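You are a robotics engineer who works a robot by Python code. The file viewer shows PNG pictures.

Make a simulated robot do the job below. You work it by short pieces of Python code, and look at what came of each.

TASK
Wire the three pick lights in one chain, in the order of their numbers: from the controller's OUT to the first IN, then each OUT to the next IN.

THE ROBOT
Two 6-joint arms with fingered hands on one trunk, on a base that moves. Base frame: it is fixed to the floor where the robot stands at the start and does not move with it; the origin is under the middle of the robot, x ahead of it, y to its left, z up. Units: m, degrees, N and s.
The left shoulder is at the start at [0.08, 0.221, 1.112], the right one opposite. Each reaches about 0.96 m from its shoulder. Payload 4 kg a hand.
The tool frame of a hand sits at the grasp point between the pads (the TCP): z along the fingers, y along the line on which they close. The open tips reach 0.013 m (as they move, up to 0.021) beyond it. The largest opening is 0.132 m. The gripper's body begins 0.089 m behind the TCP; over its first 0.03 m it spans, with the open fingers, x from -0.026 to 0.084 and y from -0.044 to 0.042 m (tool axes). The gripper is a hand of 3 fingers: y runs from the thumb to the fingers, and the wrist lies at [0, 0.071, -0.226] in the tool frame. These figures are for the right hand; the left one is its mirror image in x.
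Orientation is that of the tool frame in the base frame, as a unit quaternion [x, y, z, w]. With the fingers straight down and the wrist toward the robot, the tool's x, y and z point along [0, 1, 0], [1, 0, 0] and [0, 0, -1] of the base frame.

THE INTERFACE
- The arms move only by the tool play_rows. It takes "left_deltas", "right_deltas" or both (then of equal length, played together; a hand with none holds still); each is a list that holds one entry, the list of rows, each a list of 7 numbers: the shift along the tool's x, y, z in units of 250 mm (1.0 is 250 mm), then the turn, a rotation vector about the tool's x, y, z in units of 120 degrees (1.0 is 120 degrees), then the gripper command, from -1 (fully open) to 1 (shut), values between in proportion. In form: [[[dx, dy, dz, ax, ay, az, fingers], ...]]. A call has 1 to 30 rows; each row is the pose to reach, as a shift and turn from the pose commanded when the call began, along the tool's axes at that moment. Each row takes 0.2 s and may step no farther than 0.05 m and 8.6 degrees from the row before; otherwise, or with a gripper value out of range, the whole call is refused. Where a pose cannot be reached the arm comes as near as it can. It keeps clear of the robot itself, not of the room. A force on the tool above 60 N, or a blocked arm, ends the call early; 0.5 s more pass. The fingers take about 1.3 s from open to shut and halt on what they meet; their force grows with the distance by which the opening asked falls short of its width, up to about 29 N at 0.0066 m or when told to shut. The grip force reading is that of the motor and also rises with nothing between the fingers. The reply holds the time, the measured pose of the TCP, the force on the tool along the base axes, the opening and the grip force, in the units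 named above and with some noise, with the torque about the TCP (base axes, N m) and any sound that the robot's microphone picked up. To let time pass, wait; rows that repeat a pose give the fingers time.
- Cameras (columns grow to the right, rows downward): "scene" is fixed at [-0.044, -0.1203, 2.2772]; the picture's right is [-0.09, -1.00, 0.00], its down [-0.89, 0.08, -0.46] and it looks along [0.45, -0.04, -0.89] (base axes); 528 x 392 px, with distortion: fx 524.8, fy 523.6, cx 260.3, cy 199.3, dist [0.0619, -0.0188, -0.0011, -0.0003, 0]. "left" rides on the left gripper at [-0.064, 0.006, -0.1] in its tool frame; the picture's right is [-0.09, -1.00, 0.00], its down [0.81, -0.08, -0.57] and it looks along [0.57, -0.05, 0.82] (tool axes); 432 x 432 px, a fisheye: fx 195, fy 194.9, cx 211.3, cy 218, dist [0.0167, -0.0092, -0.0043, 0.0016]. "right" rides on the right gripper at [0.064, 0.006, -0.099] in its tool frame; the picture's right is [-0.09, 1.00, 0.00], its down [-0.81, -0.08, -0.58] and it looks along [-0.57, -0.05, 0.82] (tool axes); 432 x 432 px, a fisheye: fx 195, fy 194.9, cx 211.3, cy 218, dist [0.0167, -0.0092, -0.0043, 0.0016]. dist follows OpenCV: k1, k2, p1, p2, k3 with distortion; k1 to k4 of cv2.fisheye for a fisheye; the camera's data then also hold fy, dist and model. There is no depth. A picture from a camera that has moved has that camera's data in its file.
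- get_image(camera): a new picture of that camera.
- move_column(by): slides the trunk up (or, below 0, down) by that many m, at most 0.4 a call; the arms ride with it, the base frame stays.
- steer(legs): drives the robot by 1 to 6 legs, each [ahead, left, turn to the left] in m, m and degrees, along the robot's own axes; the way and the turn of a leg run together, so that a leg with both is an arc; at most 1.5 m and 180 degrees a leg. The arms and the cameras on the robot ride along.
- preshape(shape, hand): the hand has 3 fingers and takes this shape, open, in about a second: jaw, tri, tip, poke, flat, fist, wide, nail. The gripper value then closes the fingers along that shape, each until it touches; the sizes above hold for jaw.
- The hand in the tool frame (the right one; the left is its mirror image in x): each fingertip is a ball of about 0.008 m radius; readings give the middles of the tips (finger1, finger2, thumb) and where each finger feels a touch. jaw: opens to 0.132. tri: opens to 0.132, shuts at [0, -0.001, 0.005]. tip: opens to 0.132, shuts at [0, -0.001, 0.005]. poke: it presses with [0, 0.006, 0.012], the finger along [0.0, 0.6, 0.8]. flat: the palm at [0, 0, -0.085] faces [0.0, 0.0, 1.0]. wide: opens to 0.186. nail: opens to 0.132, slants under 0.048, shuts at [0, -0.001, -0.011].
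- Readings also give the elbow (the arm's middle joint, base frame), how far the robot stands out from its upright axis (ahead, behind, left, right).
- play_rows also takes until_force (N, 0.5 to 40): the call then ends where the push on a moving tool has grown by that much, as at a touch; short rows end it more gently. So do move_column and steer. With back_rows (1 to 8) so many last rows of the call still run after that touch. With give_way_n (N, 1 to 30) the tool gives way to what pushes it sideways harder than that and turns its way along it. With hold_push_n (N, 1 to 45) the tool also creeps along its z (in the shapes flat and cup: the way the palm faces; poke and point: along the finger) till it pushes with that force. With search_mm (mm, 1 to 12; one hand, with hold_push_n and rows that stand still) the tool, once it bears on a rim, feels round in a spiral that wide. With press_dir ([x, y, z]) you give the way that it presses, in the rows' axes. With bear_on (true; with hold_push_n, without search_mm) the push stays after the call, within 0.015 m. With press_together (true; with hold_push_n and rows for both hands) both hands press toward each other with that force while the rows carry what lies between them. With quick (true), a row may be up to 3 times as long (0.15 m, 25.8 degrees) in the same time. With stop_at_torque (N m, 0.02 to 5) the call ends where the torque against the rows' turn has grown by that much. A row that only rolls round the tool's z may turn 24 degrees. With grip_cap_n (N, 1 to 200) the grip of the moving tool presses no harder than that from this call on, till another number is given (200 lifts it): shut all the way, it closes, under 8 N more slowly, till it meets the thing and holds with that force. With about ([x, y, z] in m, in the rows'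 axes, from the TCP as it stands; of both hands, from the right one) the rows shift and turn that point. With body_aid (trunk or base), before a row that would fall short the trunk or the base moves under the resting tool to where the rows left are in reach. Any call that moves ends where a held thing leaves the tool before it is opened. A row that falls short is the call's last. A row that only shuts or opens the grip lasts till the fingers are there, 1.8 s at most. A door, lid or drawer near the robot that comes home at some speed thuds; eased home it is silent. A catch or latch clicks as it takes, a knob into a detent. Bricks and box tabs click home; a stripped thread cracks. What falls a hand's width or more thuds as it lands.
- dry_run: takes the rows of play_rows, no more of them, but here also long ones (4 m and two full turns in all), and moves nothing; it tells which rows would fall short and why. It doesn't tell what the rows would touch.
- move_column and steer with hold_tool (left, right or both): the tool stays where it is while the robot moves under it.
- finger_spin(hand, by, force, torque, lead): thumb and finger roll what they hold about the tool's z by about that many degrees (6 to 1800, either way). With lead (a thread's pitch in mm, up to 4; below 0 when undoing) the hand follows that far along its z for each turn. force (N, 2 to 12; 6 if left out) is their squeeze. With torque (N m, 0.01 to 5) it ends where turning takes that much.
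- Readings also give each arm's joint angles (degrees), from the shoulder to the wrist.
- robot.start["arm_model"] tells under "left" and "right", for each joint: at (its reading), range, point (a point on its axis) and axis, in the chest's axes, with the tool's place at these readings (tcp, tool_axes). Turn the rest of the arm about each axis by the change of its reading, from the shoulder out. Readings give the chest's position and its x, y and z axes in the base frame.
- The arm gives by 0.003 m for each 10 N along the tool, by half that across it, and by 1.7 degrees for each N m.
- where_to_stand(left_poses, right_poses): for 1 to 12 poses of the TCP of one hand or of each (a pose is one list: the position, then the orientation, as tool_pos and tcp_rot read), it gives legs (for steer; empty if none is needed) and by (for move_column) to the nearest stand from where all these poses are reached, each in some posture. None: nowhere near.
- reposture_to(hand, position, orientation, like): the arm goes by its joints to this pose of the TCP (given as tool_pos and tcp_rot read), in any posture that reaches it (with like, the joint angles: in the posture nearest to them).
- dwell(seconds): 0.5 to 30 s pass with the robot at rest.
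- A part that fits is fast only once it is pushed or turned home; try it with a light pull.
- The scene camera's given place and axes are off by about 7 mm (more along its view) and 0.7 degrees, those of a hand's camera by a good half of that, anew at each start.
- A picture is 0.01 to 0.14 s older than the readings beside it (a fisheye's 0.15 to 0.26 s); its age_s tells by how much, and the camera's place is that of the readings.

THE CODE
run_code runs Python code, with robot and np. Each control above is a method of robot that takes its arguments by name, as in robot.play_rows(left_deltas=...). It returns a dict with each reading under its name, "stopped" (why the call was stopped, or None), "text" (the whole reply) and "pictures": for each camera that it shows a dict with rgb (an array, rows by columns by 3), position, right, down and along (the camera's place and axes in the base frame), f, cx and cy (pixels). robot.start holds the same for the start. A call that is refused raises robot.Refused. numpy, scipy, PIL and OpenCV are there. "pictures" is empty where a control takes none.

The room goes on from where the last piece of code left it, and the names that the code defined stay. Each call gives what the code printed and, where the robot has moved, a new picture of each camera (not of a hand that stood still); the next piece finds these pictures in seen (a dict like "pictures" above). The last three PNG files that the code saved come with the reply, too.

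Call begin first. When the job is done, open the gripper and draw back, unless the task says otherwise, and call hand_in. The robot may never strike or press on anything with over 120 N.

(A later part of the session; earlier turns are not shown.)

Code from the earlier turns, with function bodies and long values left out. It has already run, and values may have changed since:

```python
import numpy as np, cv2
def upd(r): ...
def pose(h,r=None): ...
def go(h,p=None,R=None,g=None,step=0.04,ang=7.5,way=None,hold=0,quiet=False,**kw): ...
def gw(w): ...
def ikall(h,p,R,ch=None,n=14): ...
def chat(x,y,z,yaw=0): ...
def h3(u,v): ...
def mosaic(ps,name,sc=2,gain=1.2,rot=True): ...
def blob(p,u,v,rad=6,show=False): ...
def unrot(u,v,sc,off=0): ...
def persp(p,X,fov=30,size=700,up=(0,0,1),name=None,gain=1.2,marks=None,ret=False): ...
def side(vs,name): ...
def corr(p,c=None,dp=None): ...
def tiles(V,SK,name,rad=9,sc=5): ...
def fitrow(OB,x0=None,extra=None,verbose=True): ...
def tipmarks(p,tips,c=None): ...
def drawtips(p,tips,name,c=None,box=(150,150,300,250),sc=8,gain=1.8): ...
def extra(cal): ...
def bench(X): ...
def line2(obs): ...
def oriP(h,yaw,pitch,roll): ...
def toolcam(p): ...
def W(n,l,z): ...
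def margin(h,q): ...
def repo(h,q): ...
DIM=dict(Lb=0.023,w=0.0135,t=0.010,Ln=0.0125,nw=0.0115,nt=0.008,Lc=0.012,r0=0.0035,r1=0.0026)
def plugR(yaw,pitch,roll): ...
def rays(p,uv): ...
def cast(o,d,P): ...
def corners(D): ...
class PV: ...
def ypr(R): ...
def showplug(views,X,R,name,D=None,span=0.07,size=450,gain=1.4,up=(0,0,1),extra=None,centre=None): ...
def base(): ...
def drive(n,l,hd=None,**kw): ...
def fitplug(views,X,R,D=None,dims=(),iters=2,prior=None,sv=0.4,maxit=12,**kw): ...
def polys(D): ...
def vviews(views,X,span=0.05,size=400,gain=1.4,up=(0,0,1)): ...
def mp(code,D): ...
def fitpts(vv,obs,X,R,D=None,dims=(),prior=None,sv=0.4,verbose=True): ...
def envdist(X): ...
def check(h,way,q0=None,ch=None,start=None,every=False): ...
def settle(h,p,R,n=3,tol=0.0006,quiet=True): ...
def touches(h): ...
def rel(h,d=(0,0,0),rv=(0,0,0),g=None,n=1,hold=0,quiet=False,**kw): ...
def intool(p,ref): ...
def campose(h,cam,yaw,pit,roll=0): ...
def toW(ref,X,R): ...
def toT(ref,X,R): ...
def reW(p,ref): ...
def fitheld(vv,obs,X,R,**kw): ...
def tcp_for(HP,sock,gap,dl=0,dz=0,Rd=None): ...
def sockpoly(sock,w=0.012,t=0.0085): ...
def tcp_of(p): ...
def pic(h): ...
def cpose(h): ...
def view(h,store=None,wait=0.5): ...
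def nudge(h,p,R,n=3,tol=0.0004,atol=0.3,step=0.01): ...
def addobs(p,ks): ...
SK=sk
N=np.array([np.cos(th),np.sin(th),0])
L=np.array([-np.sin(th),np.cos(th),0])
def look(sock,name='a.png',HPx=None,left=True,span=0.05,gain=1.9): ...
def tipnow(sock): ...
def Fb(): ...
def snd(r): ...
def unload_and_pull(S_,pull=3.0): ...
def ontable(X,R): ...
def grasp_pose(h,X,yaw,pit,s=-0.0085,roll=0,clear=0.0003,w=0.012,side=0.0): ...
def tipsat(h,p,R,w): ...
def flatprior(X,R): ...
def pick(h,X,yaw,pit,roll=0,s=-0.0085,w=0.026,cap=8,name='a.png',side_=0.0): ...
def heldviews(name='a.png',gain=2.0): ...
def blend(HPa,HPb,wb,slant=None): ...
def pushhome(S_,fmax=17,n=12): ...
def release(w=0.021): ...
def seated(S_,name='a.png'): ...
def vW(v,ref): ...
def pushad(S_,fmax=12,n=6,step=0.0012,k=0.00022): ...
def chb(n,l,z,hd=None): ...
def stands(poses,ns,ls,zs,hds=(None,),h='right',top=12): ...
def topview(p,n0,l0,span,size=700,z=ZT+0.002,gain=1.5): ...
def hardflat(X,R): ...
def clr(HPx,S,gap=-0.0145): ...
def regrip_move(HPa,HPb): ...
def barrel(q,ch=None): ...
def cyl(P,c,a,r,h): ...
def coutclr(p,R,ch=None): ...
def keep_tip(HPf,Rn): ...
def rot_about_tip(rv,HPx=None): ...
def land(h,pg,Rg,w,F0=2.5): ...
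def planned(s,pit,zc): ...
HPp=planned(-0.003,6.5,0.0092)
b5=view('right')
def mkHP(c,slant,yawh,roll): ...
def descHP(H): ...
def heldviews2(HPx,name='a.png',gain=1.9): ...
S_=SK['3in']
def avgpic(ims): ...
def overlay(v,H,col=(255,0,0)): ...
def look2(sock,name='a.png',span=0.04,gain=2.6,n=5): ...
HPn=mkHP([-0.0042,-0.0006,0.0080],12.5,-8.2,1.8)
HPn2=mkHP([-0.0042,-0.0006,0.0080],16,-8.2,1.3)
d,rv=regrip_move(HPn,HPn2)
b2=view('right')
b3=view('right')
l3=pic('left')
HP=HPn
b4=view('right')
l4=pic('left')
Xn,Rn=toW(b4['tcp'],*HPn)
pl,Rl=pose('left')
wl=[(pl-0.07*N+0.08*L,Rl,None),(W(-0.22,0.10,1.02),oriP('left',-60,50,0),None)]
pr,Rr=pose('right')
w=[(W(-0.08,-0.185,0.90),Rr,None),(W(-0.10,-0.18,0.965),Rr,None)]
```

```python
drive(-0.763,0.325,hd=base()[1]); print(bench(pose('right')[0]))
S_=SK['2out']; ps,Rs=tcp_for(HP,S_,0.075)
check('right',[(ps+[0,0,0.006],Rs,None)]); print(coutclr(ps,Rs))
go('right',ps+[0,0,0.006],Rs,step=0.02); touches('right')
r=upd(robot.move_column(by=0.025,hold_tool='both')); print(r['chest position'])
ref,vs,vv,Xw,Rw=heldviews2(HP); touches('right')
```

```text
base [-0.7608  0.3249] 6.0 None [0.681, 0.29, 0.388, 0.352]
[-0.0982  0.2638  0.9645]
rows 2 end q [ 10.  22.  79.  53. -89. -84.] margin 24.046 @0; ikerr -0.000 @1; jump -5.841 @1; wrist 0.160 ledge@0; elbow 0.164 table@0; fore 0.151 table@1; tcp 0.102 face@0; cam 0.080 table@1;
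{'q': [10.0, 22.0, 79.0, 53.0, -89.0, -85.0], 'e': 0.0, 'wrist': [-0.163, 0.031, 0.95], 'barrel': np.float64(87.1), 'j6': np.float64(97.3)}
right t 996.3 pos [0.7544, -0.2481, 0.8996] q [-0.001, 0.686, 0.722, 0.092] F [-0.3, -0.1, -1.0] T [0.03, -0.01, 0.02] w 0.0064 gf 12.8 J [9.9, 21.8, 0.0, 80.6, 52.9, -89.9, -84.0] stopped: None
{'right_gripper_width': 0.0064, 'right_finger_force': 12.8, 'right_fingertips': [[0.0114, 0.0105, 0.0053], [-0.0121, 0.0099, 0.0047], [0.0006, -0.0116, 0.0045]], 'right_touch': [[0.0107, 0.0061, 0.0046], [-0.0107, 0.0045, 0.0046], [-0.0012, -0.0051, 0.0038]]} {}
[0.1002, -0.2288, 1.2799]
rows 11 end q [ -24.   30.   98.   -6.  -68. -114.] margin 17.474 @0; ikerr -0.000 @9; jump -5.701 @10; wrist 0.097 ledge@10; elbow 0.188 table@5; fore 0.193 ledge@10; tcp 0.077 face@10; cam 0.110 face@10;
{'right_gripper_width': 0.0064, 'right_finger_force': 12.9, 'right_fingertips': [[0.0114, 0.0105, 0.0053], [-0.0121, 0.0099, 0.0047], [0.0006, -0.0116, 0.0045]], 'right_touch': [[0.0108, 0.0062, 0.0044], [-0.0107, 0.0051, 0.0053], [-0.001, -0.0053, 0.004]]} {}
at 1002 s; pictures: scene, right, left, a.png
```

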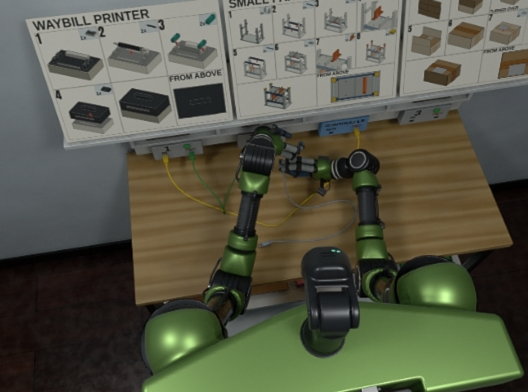

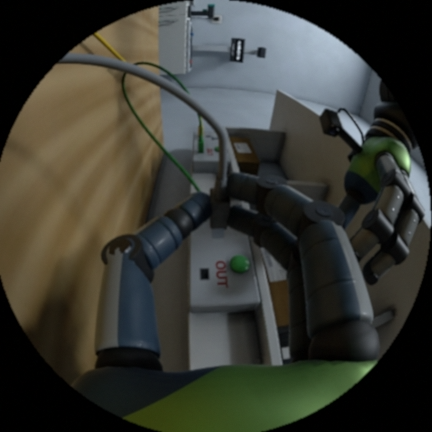

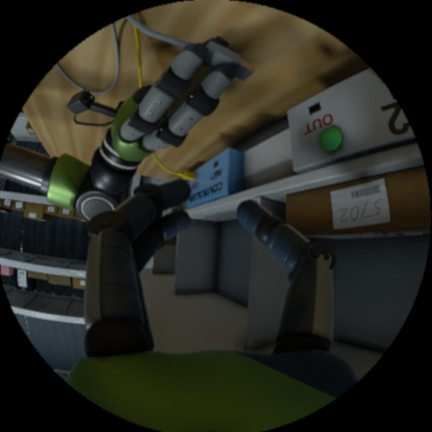

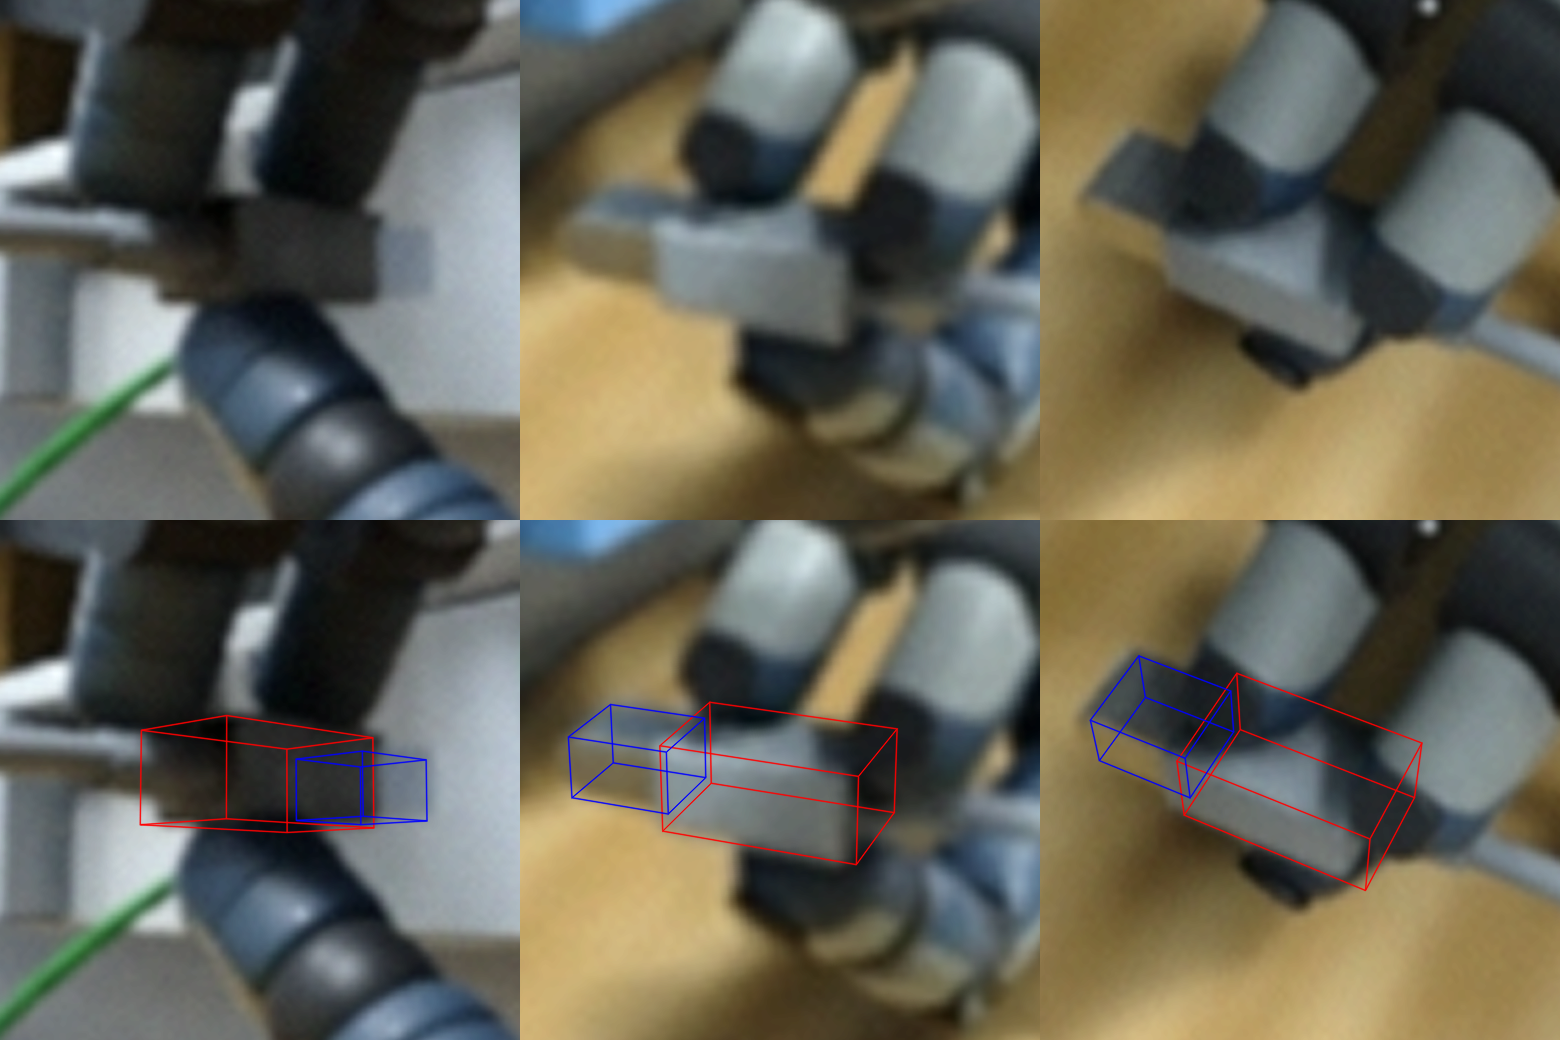

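```python
HP=keep_tip((HPn[0]+[-0.0005,0.0006,0],HPn[1]),mkHP(HPn[0],13.5,-8.0,1.6)[1]); print(descHP(HP))
for gap in (0.0,-0.007): print(gap,coutclr(*tcp_for(HP,S_,gap)))
p_,R_=tcp_for(HP,S_,0.010); p2,R2=tcp_for(HP,S_,0.03)
rel('left',[0,0,.008],quiet=True)
go('right',way=[(p2+[0,0,0.003],R2,None),(p_,R_,None)],step=0.015,ang=4,hold=2); touches('right')
vs=look2(S_,span=0.05,gain=2.2)
```

```text
c [-4.8 -0.1  7.6] slant 13.4 yawh -7.8 roll 3.3
0.0 {'q': [8.0, 35.0, 54.0, 53.0, -80.0, -93.0], 'e': 0.0, 'wrist': [-0.093, 0.032, 0.95], 'barrel': np.float64(26.7), 'j6': np.float64(43.8)}
-0.007 {'q': [8.0, 37.0, 51.0, 53.0, -79.0, -94.0], 'e': 0.0, 'wrist': [-0.086, 0.032, 0.95], 'barrel': np.float64(22.0), 'j6': np.float64(39.7)}
right t 1004.4 pos [0.8211, -0.2401, 0.8931] q [0.006, 0.687, 0.72, 0.098] F [0.2, 0.3, 0.0] T [0.04, 0.03, 0.0] w 0.0064 gf 13.2 J [8.6, 32.5, 0.0, 58.5, 53.0, -81.3, -91.5] stopped: None
{'right_gripper_width': 0.0064, 'right_finger_force': 13.2, 'right_fingertips': [[0.0114, 0.0105, 0.0053], [-0.0121, 0.0099, 0.0047], [0.0006, -0.0116, 0.0045]], 'right_touch': [[0.0109, 0.0059, 0.0037], [-0.0111, 0.0049, 0.0053], [-0.0015, -0.0058, 0.0046]]} {}
tip - socket [-7.5 -1.3 -0.6] ypr [  5.1   0.1 179.9] F [ 0.3 -0.8  0.1]
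at 1005 s; pictures: scene, right, left, a.png
```

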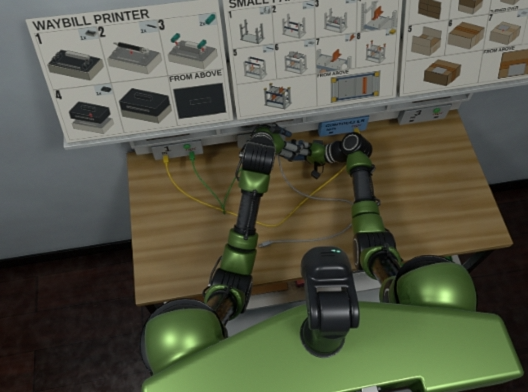

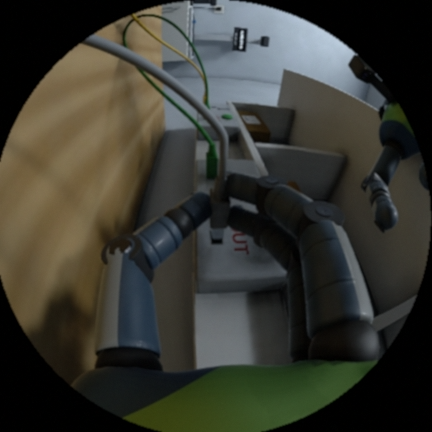

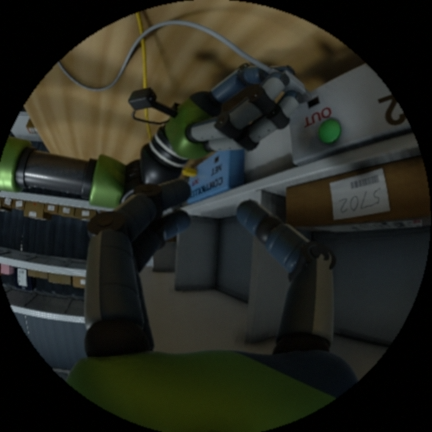

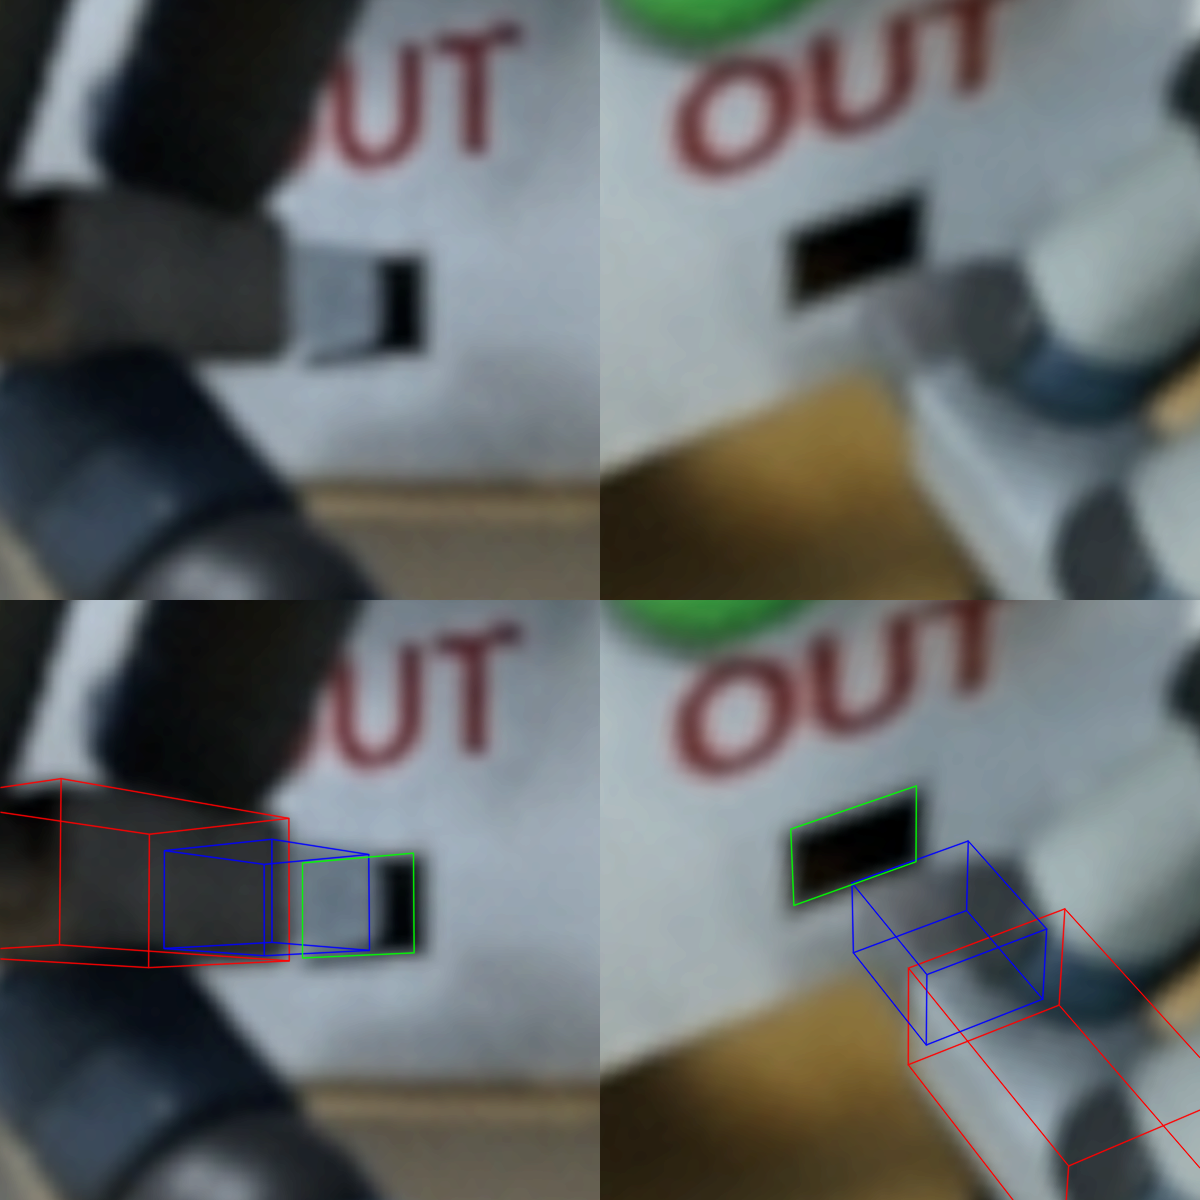

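```python
rel('right',0.0048*N+0.0016*L+[0,0,-0.0002],n=4,hold=2,quiet=True,until_force=2)
vs=look2(S_,gain=2.2)
```

```text
tip - socket [-5.1  1.4 -0.7] ypr [  5.1   0.1 179.9] F [ 0.4  0.3 -0.1]
at 1007 s; pictures: scene, right, a.png
```

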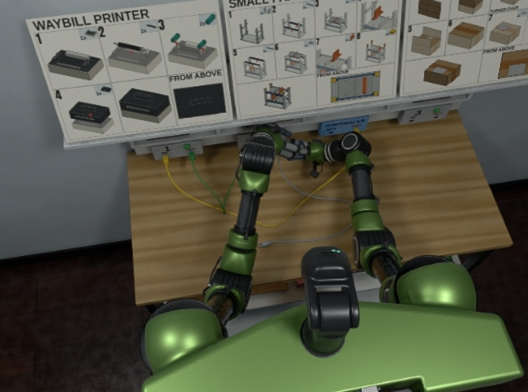

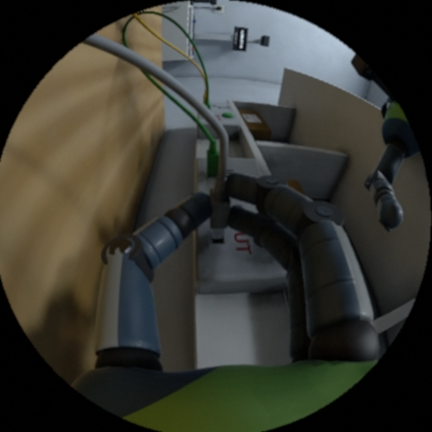

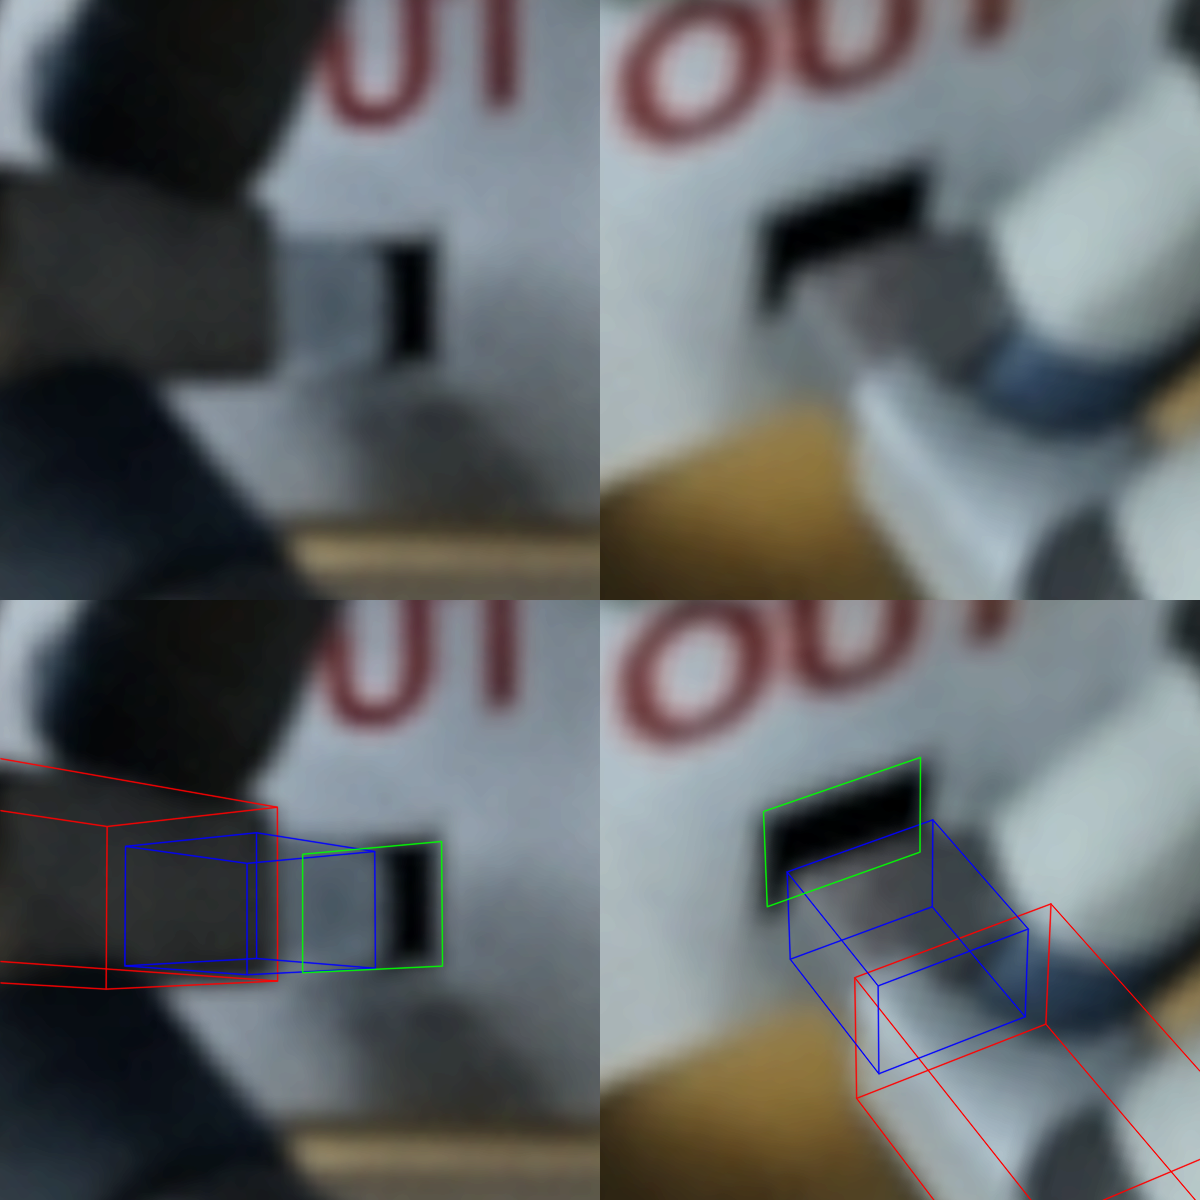

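```python
rel('right',0.002*N+[0,0,0.0003],hold=1,quiet=True,until_force=3)
for i in range(4):
    r=rel('right',0.0015*N,n=2,hold=2,quiet=True,until_force=4); print(np.round(tipnow(S_)[0],1),Fb(),r['right_ft_torque'],r['right_finger_force'],r['stopped']); snd(r)
    if r['stopped'] or Fb()[0]<-3: break
pushad(S_,fmax=7,n=3); touches('right')
vs=look2(S_,gain=2.4)
```

```text
[-1.7  0.7  0.5] [-0.1  0.   0.3] [0.03, -0.01, 0.02] 13.4 None
[-1.1  0.9  0.9] [-0.1  0.4 -0.7] [0.01, 0.03, -0.02] 13.3 None
[ 2.  -0.1  0.1] [-1.  -0.3  0.8] [-0.01, -0.03, 0.02] 12.8 None
[ 1.6  0.7 -0.2] [-3.2 -0.7  0. ] [-0.01, -0.05, -0.04] 13.4 None
[ 2.4  0.4 -1.5] [  5.1   0.1 179.9] [-4.5 -1.   0.8] [0.04, -0.02, 0.05] 12.6 None
[ 2.5  0.4 -1.5] [  5.1   0.1 179.8] [-4.7 -1.2  0.8] [0.05, -0.06, 0.03] 13.0 None
[5.4 0.5 0. ] [  5.1  -0.  179.9] [-3.  -0.6 -0.5] [0.03, -0.01, -0.02] 13.1 None
{'right_gripper_width': 0.0064, 'right_finger_force': 13.1, 'right_fingertips': [[0.0114, 0.0105, 0.0053], [-0.0121, 0.0099, 0.0047], [0.0006, -0.0117, 0.004]], 'right_touch': [[0.011, 0.0063, 0.0044], [-0.0111, 0.0051, 0.0047], [-0.0008, -0.005, 0.0037]]} {}
tip - socket [5.4 0.5 0. ] ypr [  5.   -0.  179.9] F [-3.2 -0.3  0.2]
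at 1016 s; pictures: scene, right, a.png
```

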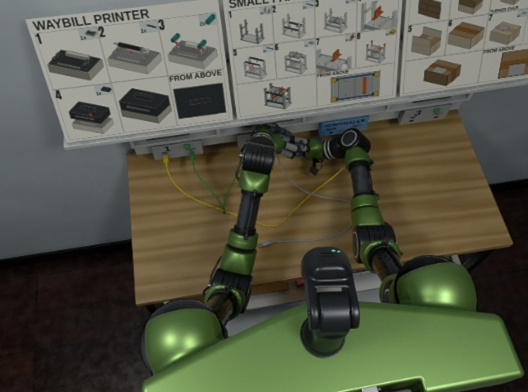

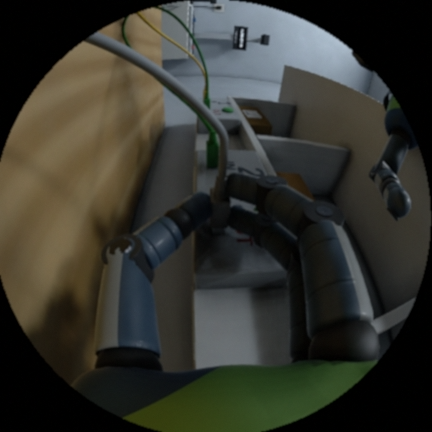

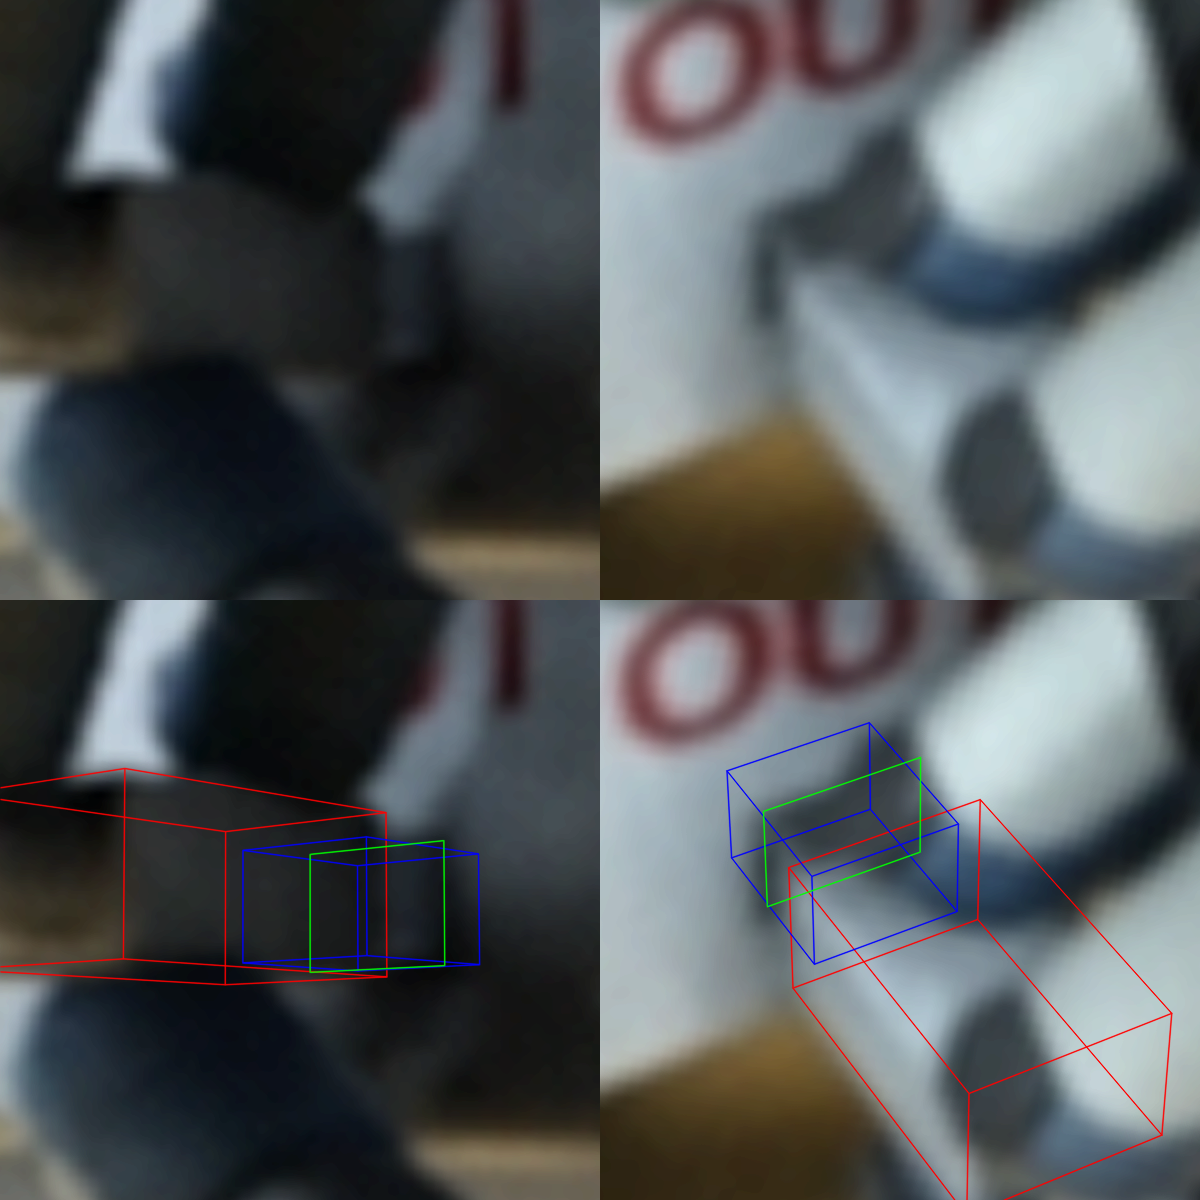

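```python
import inspect
print(descHP(HP) if True else '', tipnow(S_), Fb())
pushad(S_,fmax=8,n=1,step=0.001)
vs=look2(S_)
p,R=pose('right'); print(coutclr(p,R))
```

```text
c [-4.8 -0.1  7.6] slant 13.4 yawh -7.8 roll 3.3 (array([5.4384, 0.541 , 0.0029]), array([  5. ,  -0. , 179.9])) [-3.2 -0.3  0.2]
[ 5.8  0.4 -0.3] [  5.1   0.  179.9] [-4.2 -0.4 -0.4] [0.01, -0.05, 0.03] 13.0 None
tip - socket [ 5.9  0.5 -0.3] ypr [  5.1   0.  179.9] F [-4.1  0.1 -0.5]
{'q': [8.0, 37.0, 51.0, 53.0, -79.0, -94.0], 'e': 0.0, 'wrist': [-0.086, 0.033, 0.95], 'barrel': np.float64(22.5), 'j6': np.float64(40.3)}
at 1018 s; pictures: scene, a.png
```

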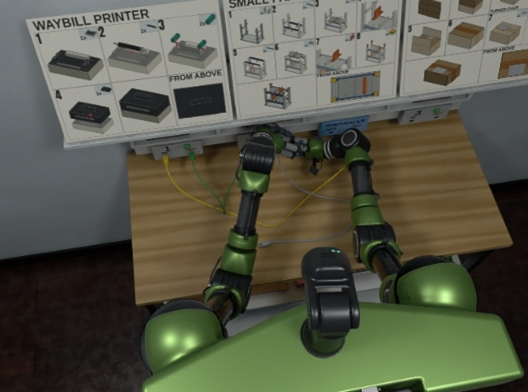

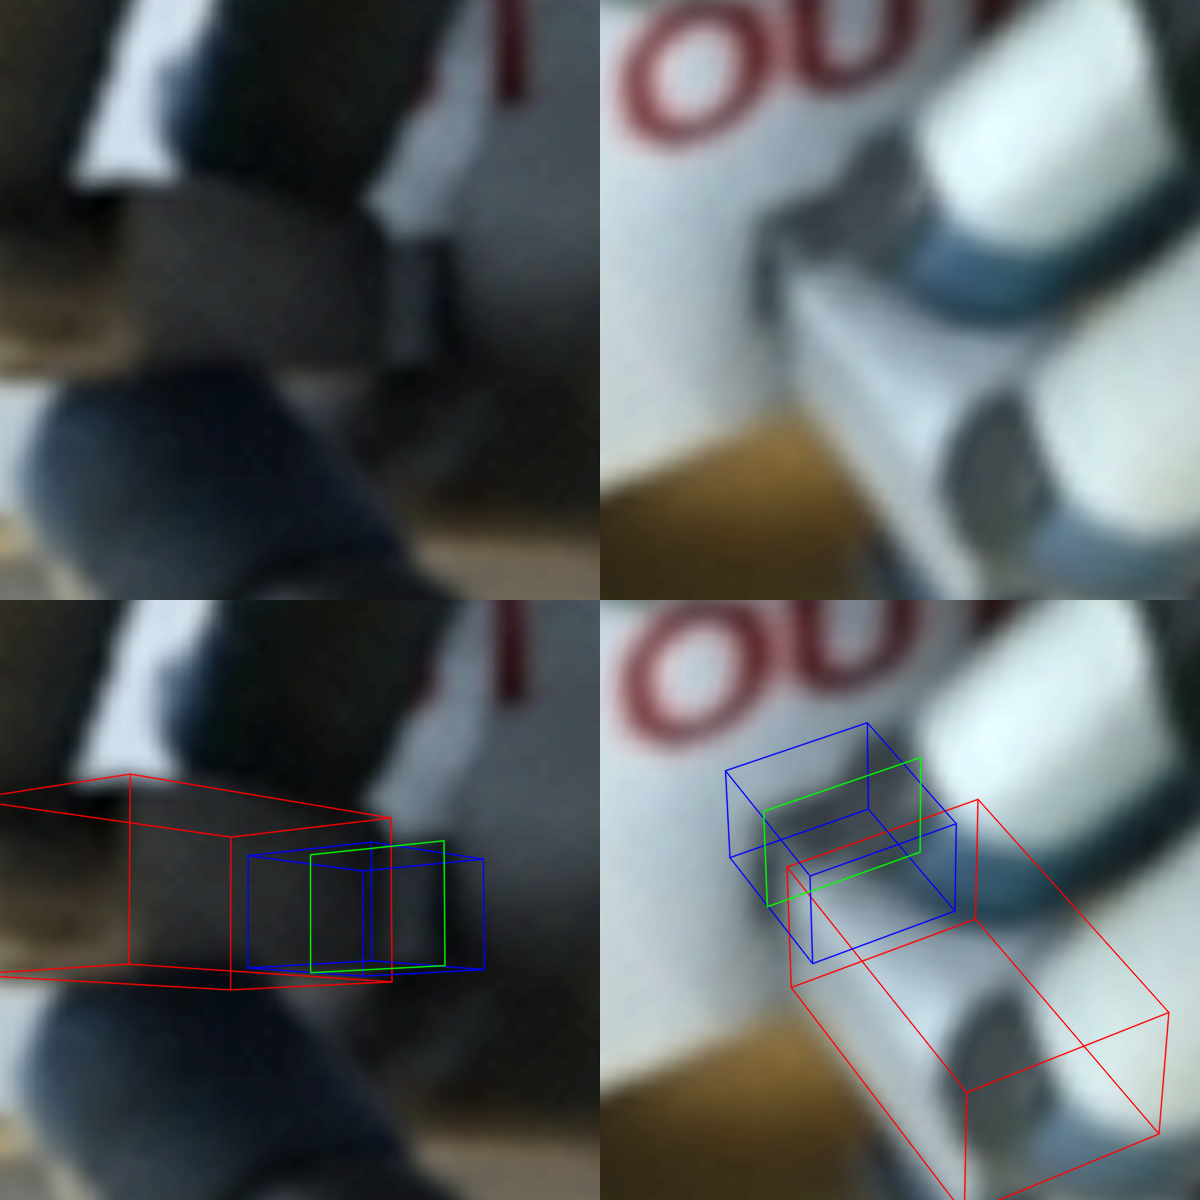

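```python
pushad(S_,fmax=7,n=1,step=0.0011)
print(DIM)
HPn=mkHP([-0.0095,0,0.0087],13,-5,2)
d,rv=regrip_move(HP,HPn)
p,R=tcp_for(HPn,S_,-0.0145); print(coutclr(p,R)); print(clr(HPn,S_))
print(clr(HP,S_,-0.007))
touches('right')
```

```text
[ 6.5 -0.5 -1.6] [  5.3   0.1 179.8] [-5.9 -0.2  0.7] [0.03, -0.02, 0.06] 13.0 None
{'Lb': 0.0235, 'w': 0.0143, 't': 0.0107, 'Ln': 0.0125, 'nw': 0.011, 'nt': 0.0078, 'Lc': 0.012, 'r0': 0.0035, 'r1': 0.0026}
shift n,l,z mm [-4.8 -0.1 -0.2] rot [0.3 2.9 0.6]
{'q': [8.0, 39.0, 48.0, 53.0, -81.0, -93.0], 'e': 0.0, 'wrist': [-0.078, 0.031, 0.952], 'barrel': np.float64(18.5), 'j6': np.float64(36.2)}
{'tip': [-1, 252, 906], 'f30': [-7, 218, 923], 'f60': [-14, 188, 931], 'f90': [-19, 160, 930], 'body': [-25, 113, 888], 'wrist': [-78, 31, 952]}
{'tip': [-4, 252, 908], 'f30': [-12, 218, 924], 'f60': [-19, 189, 932], 'f90': [-25, 160, 931], 'body': [-29, 113, 888], 'wrist': [-86, 32, 950]}
{'right_gripper_width': 0.0064, 'right_finger_force': 13.0, 'right_fingertips': [[0.0114, 0.0105, 0.0053], [-0.0121, 0.0099, 0.0047], [0.0006, -0.0117, 0.004]], 'right_touch': [[0.0116, 0.0065, 0.0037], [-0.0109, 0.0066, 0.005], [-0.0011, -0.0051, 0.0038]]} {}
at 1019 s; pictures: scene
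```

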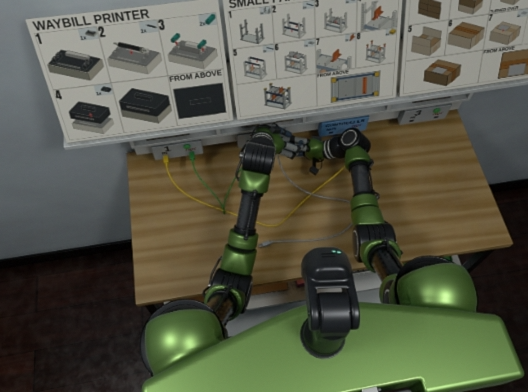

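```python
vs=look2(S_,span=0.05,gain=3.0)
```

```text
tip - socket [ 6.5 -0.5 -1.6] ypr [  5.4   0.1 179.8] F [-6.7 -0.1 -0.3]
at 1020 s; pictures: scene, a.png
```

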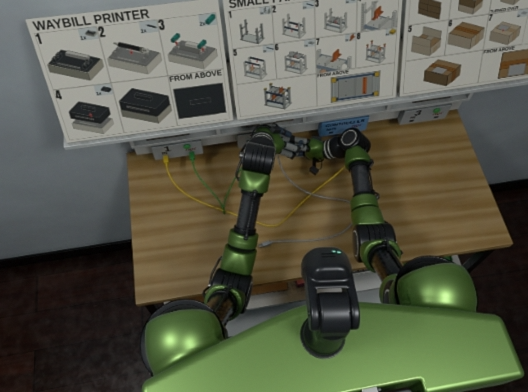

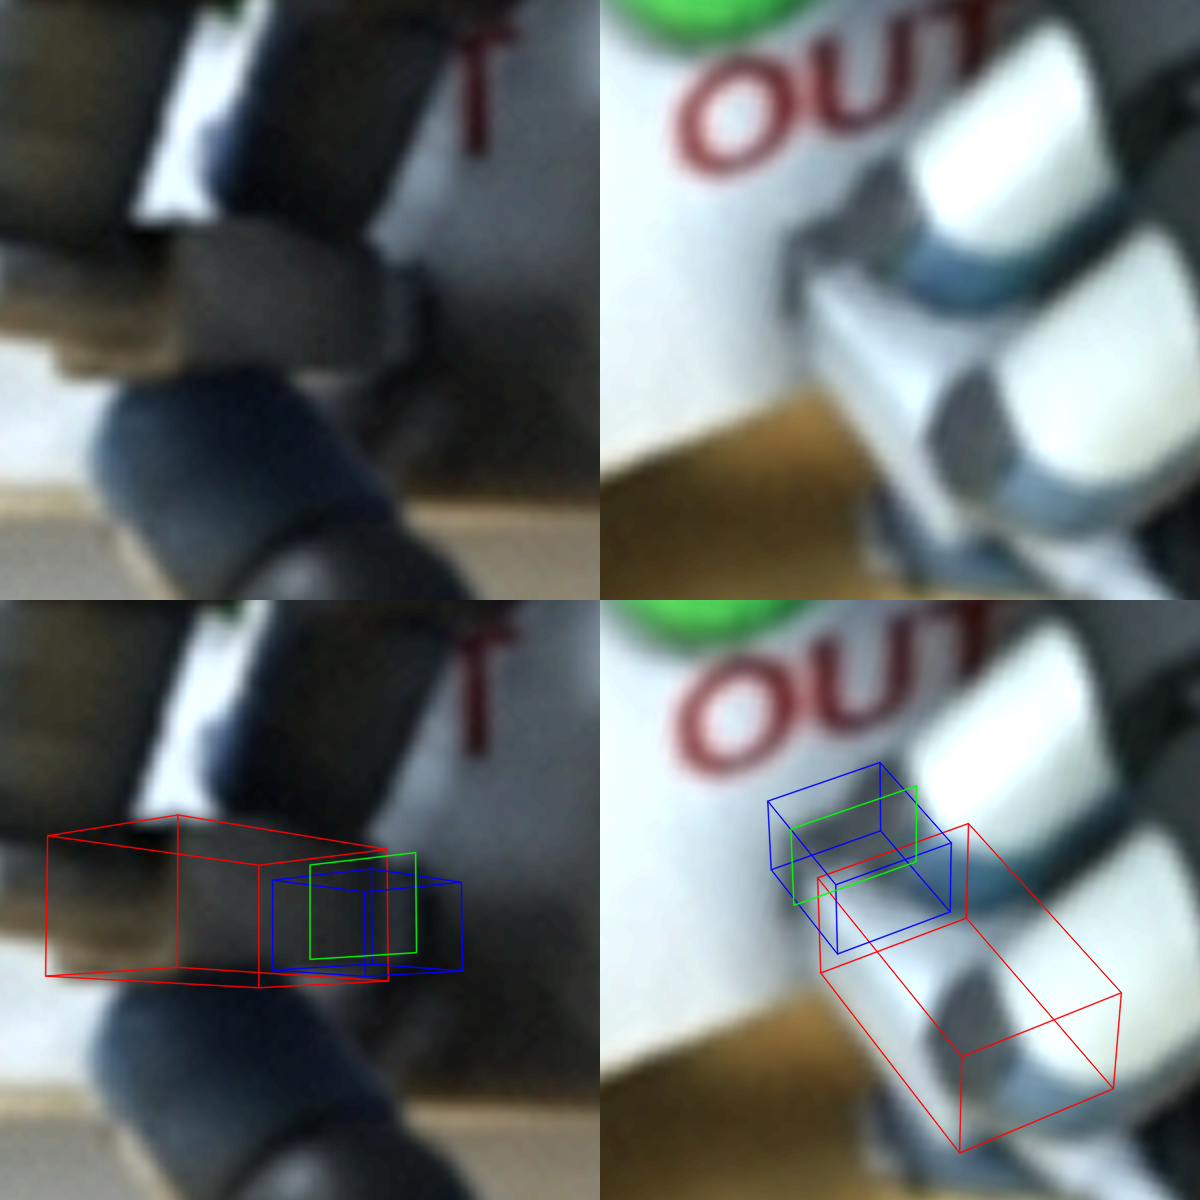

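```python
for i in range(3):
    f=Fb()[0]
    if f>-1.5: break
    rel('right',-N*min(0.0012,max(0,-f)*0.00022),n=2,hold=3,quiet=True); print(tipnow(S_),Fb())
r=rel('right',g=gw(0.0185),hold=3); snd(r); touches('right'); print(Fb())
vs=look2(S_,span=0.06,gain=2.6)
```

```text
(array([ 6.4837, -0.4541, -1.606 ]), array([  5.3,   0.1, 179.8])) [-5.  -1.5  0.7]
(array([ 5.3689,  0.9182, -0.7297]), array([  5.1,   0.2, 180. ])) [ 0.1 -1.  -1.9]
right t 1023.3 pos [0.8361, -0.2374, 0.8935] q [0.006, 0.687, 0.72, 0.099] F [-0.3, 0.4, -0.7] T [-0.03, -0.04, -0.06] w 0.0191 gf 0.1 J [8.2, 35.7, 0.0, 53.2, 53.2, -79.7, -93.0] stopped: None
{'right_gripper_width': 0.0191, 'right_finger_force': 0.1, 'right_fingertips': [[0.0126, 0.0177, 0.005], [-0.0124, 0.0183, 0.0045], [0.0001, -0.0192, 0.0043]]} {}
[-0.3  0.4 -0.7]
tip - socket [ 5.6  0.7 -0.6] ypr [  5.1   0.2 180. ] F [0.3 1.1 0.3]
at 1024 s; pictures: scene, right, a.png
```

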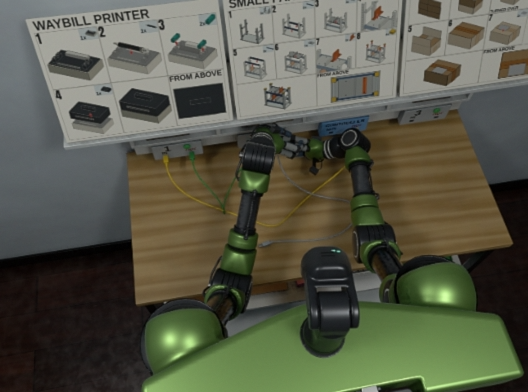

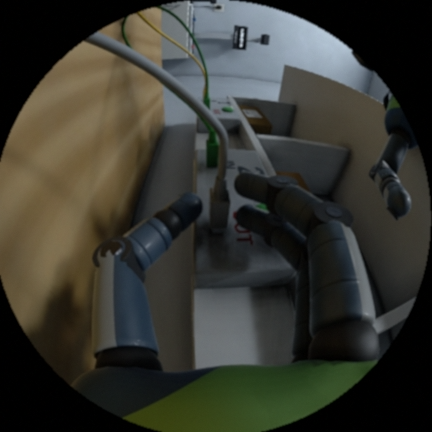

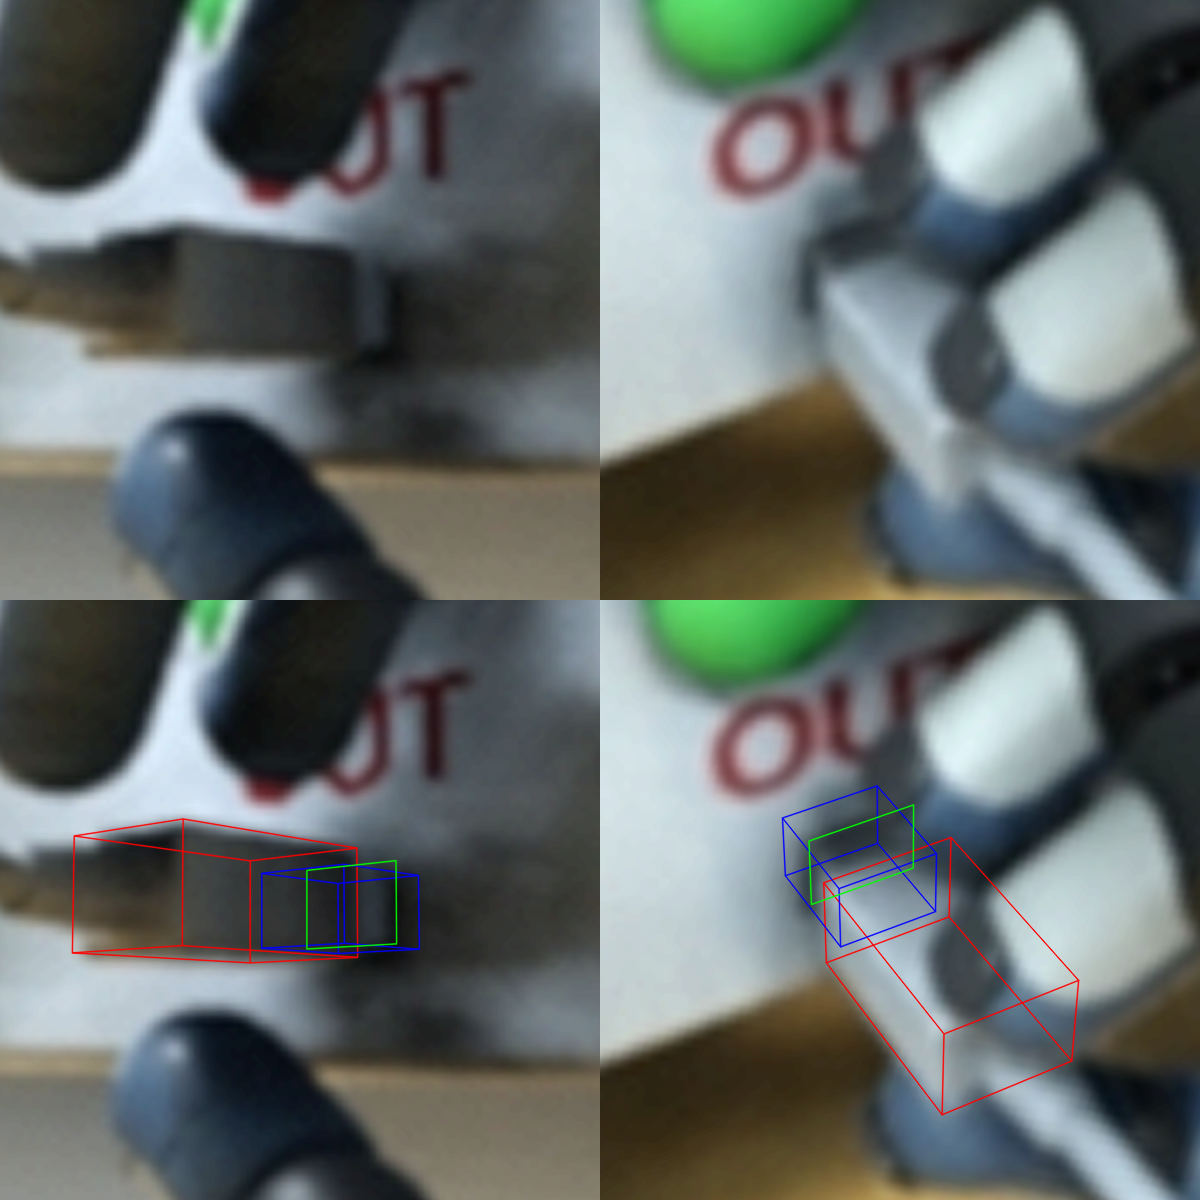

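```python
HPn=mkHP([-0.0095,0,0.0087],13,-5,2)
d,rv=regrip_move(HP,HPn)
r=rel('right',d+[0,0,-0.0005],rv,n=5,hold=2,until_force=3); snd(r); touches('right')
HPold=HP; HP=HPn
vs=look2(S_,span=0.06,gain=2.6)
```

```text
shift n,l,z mm [-4.8 -0.1 -0.2] rot [0.3 2.9 0.6]
right t 1025.5 pos [0.83, -0.2375, 0.8929] q [0.023, 0.687, 0.722, 0.077] F [0.2, 0.2, 0.1] T [0.0, -0.01, -0.01] w 0.0191 gf 0.0 J [8.3, 35.7, 0.0, 53.2, 53.1, -81.9, -90.8] stopped: None
{'right_gripper_width': 0.0191, 'right_finger_force': 0.0, 'right_fingertips': [[0.0126, 0.0177, 0.005], [-0.0124, 0.0183, 0.0045], [0.0001, -0.0192, 0.0043]]} {}
tip - socket [ 5.7 -0.2 -1.2] ypr [ 4.9 -0.1  0.1] F [-0.2 -0.8 -0.2]
at 1026 s; pictures: scene, right, a.png
```

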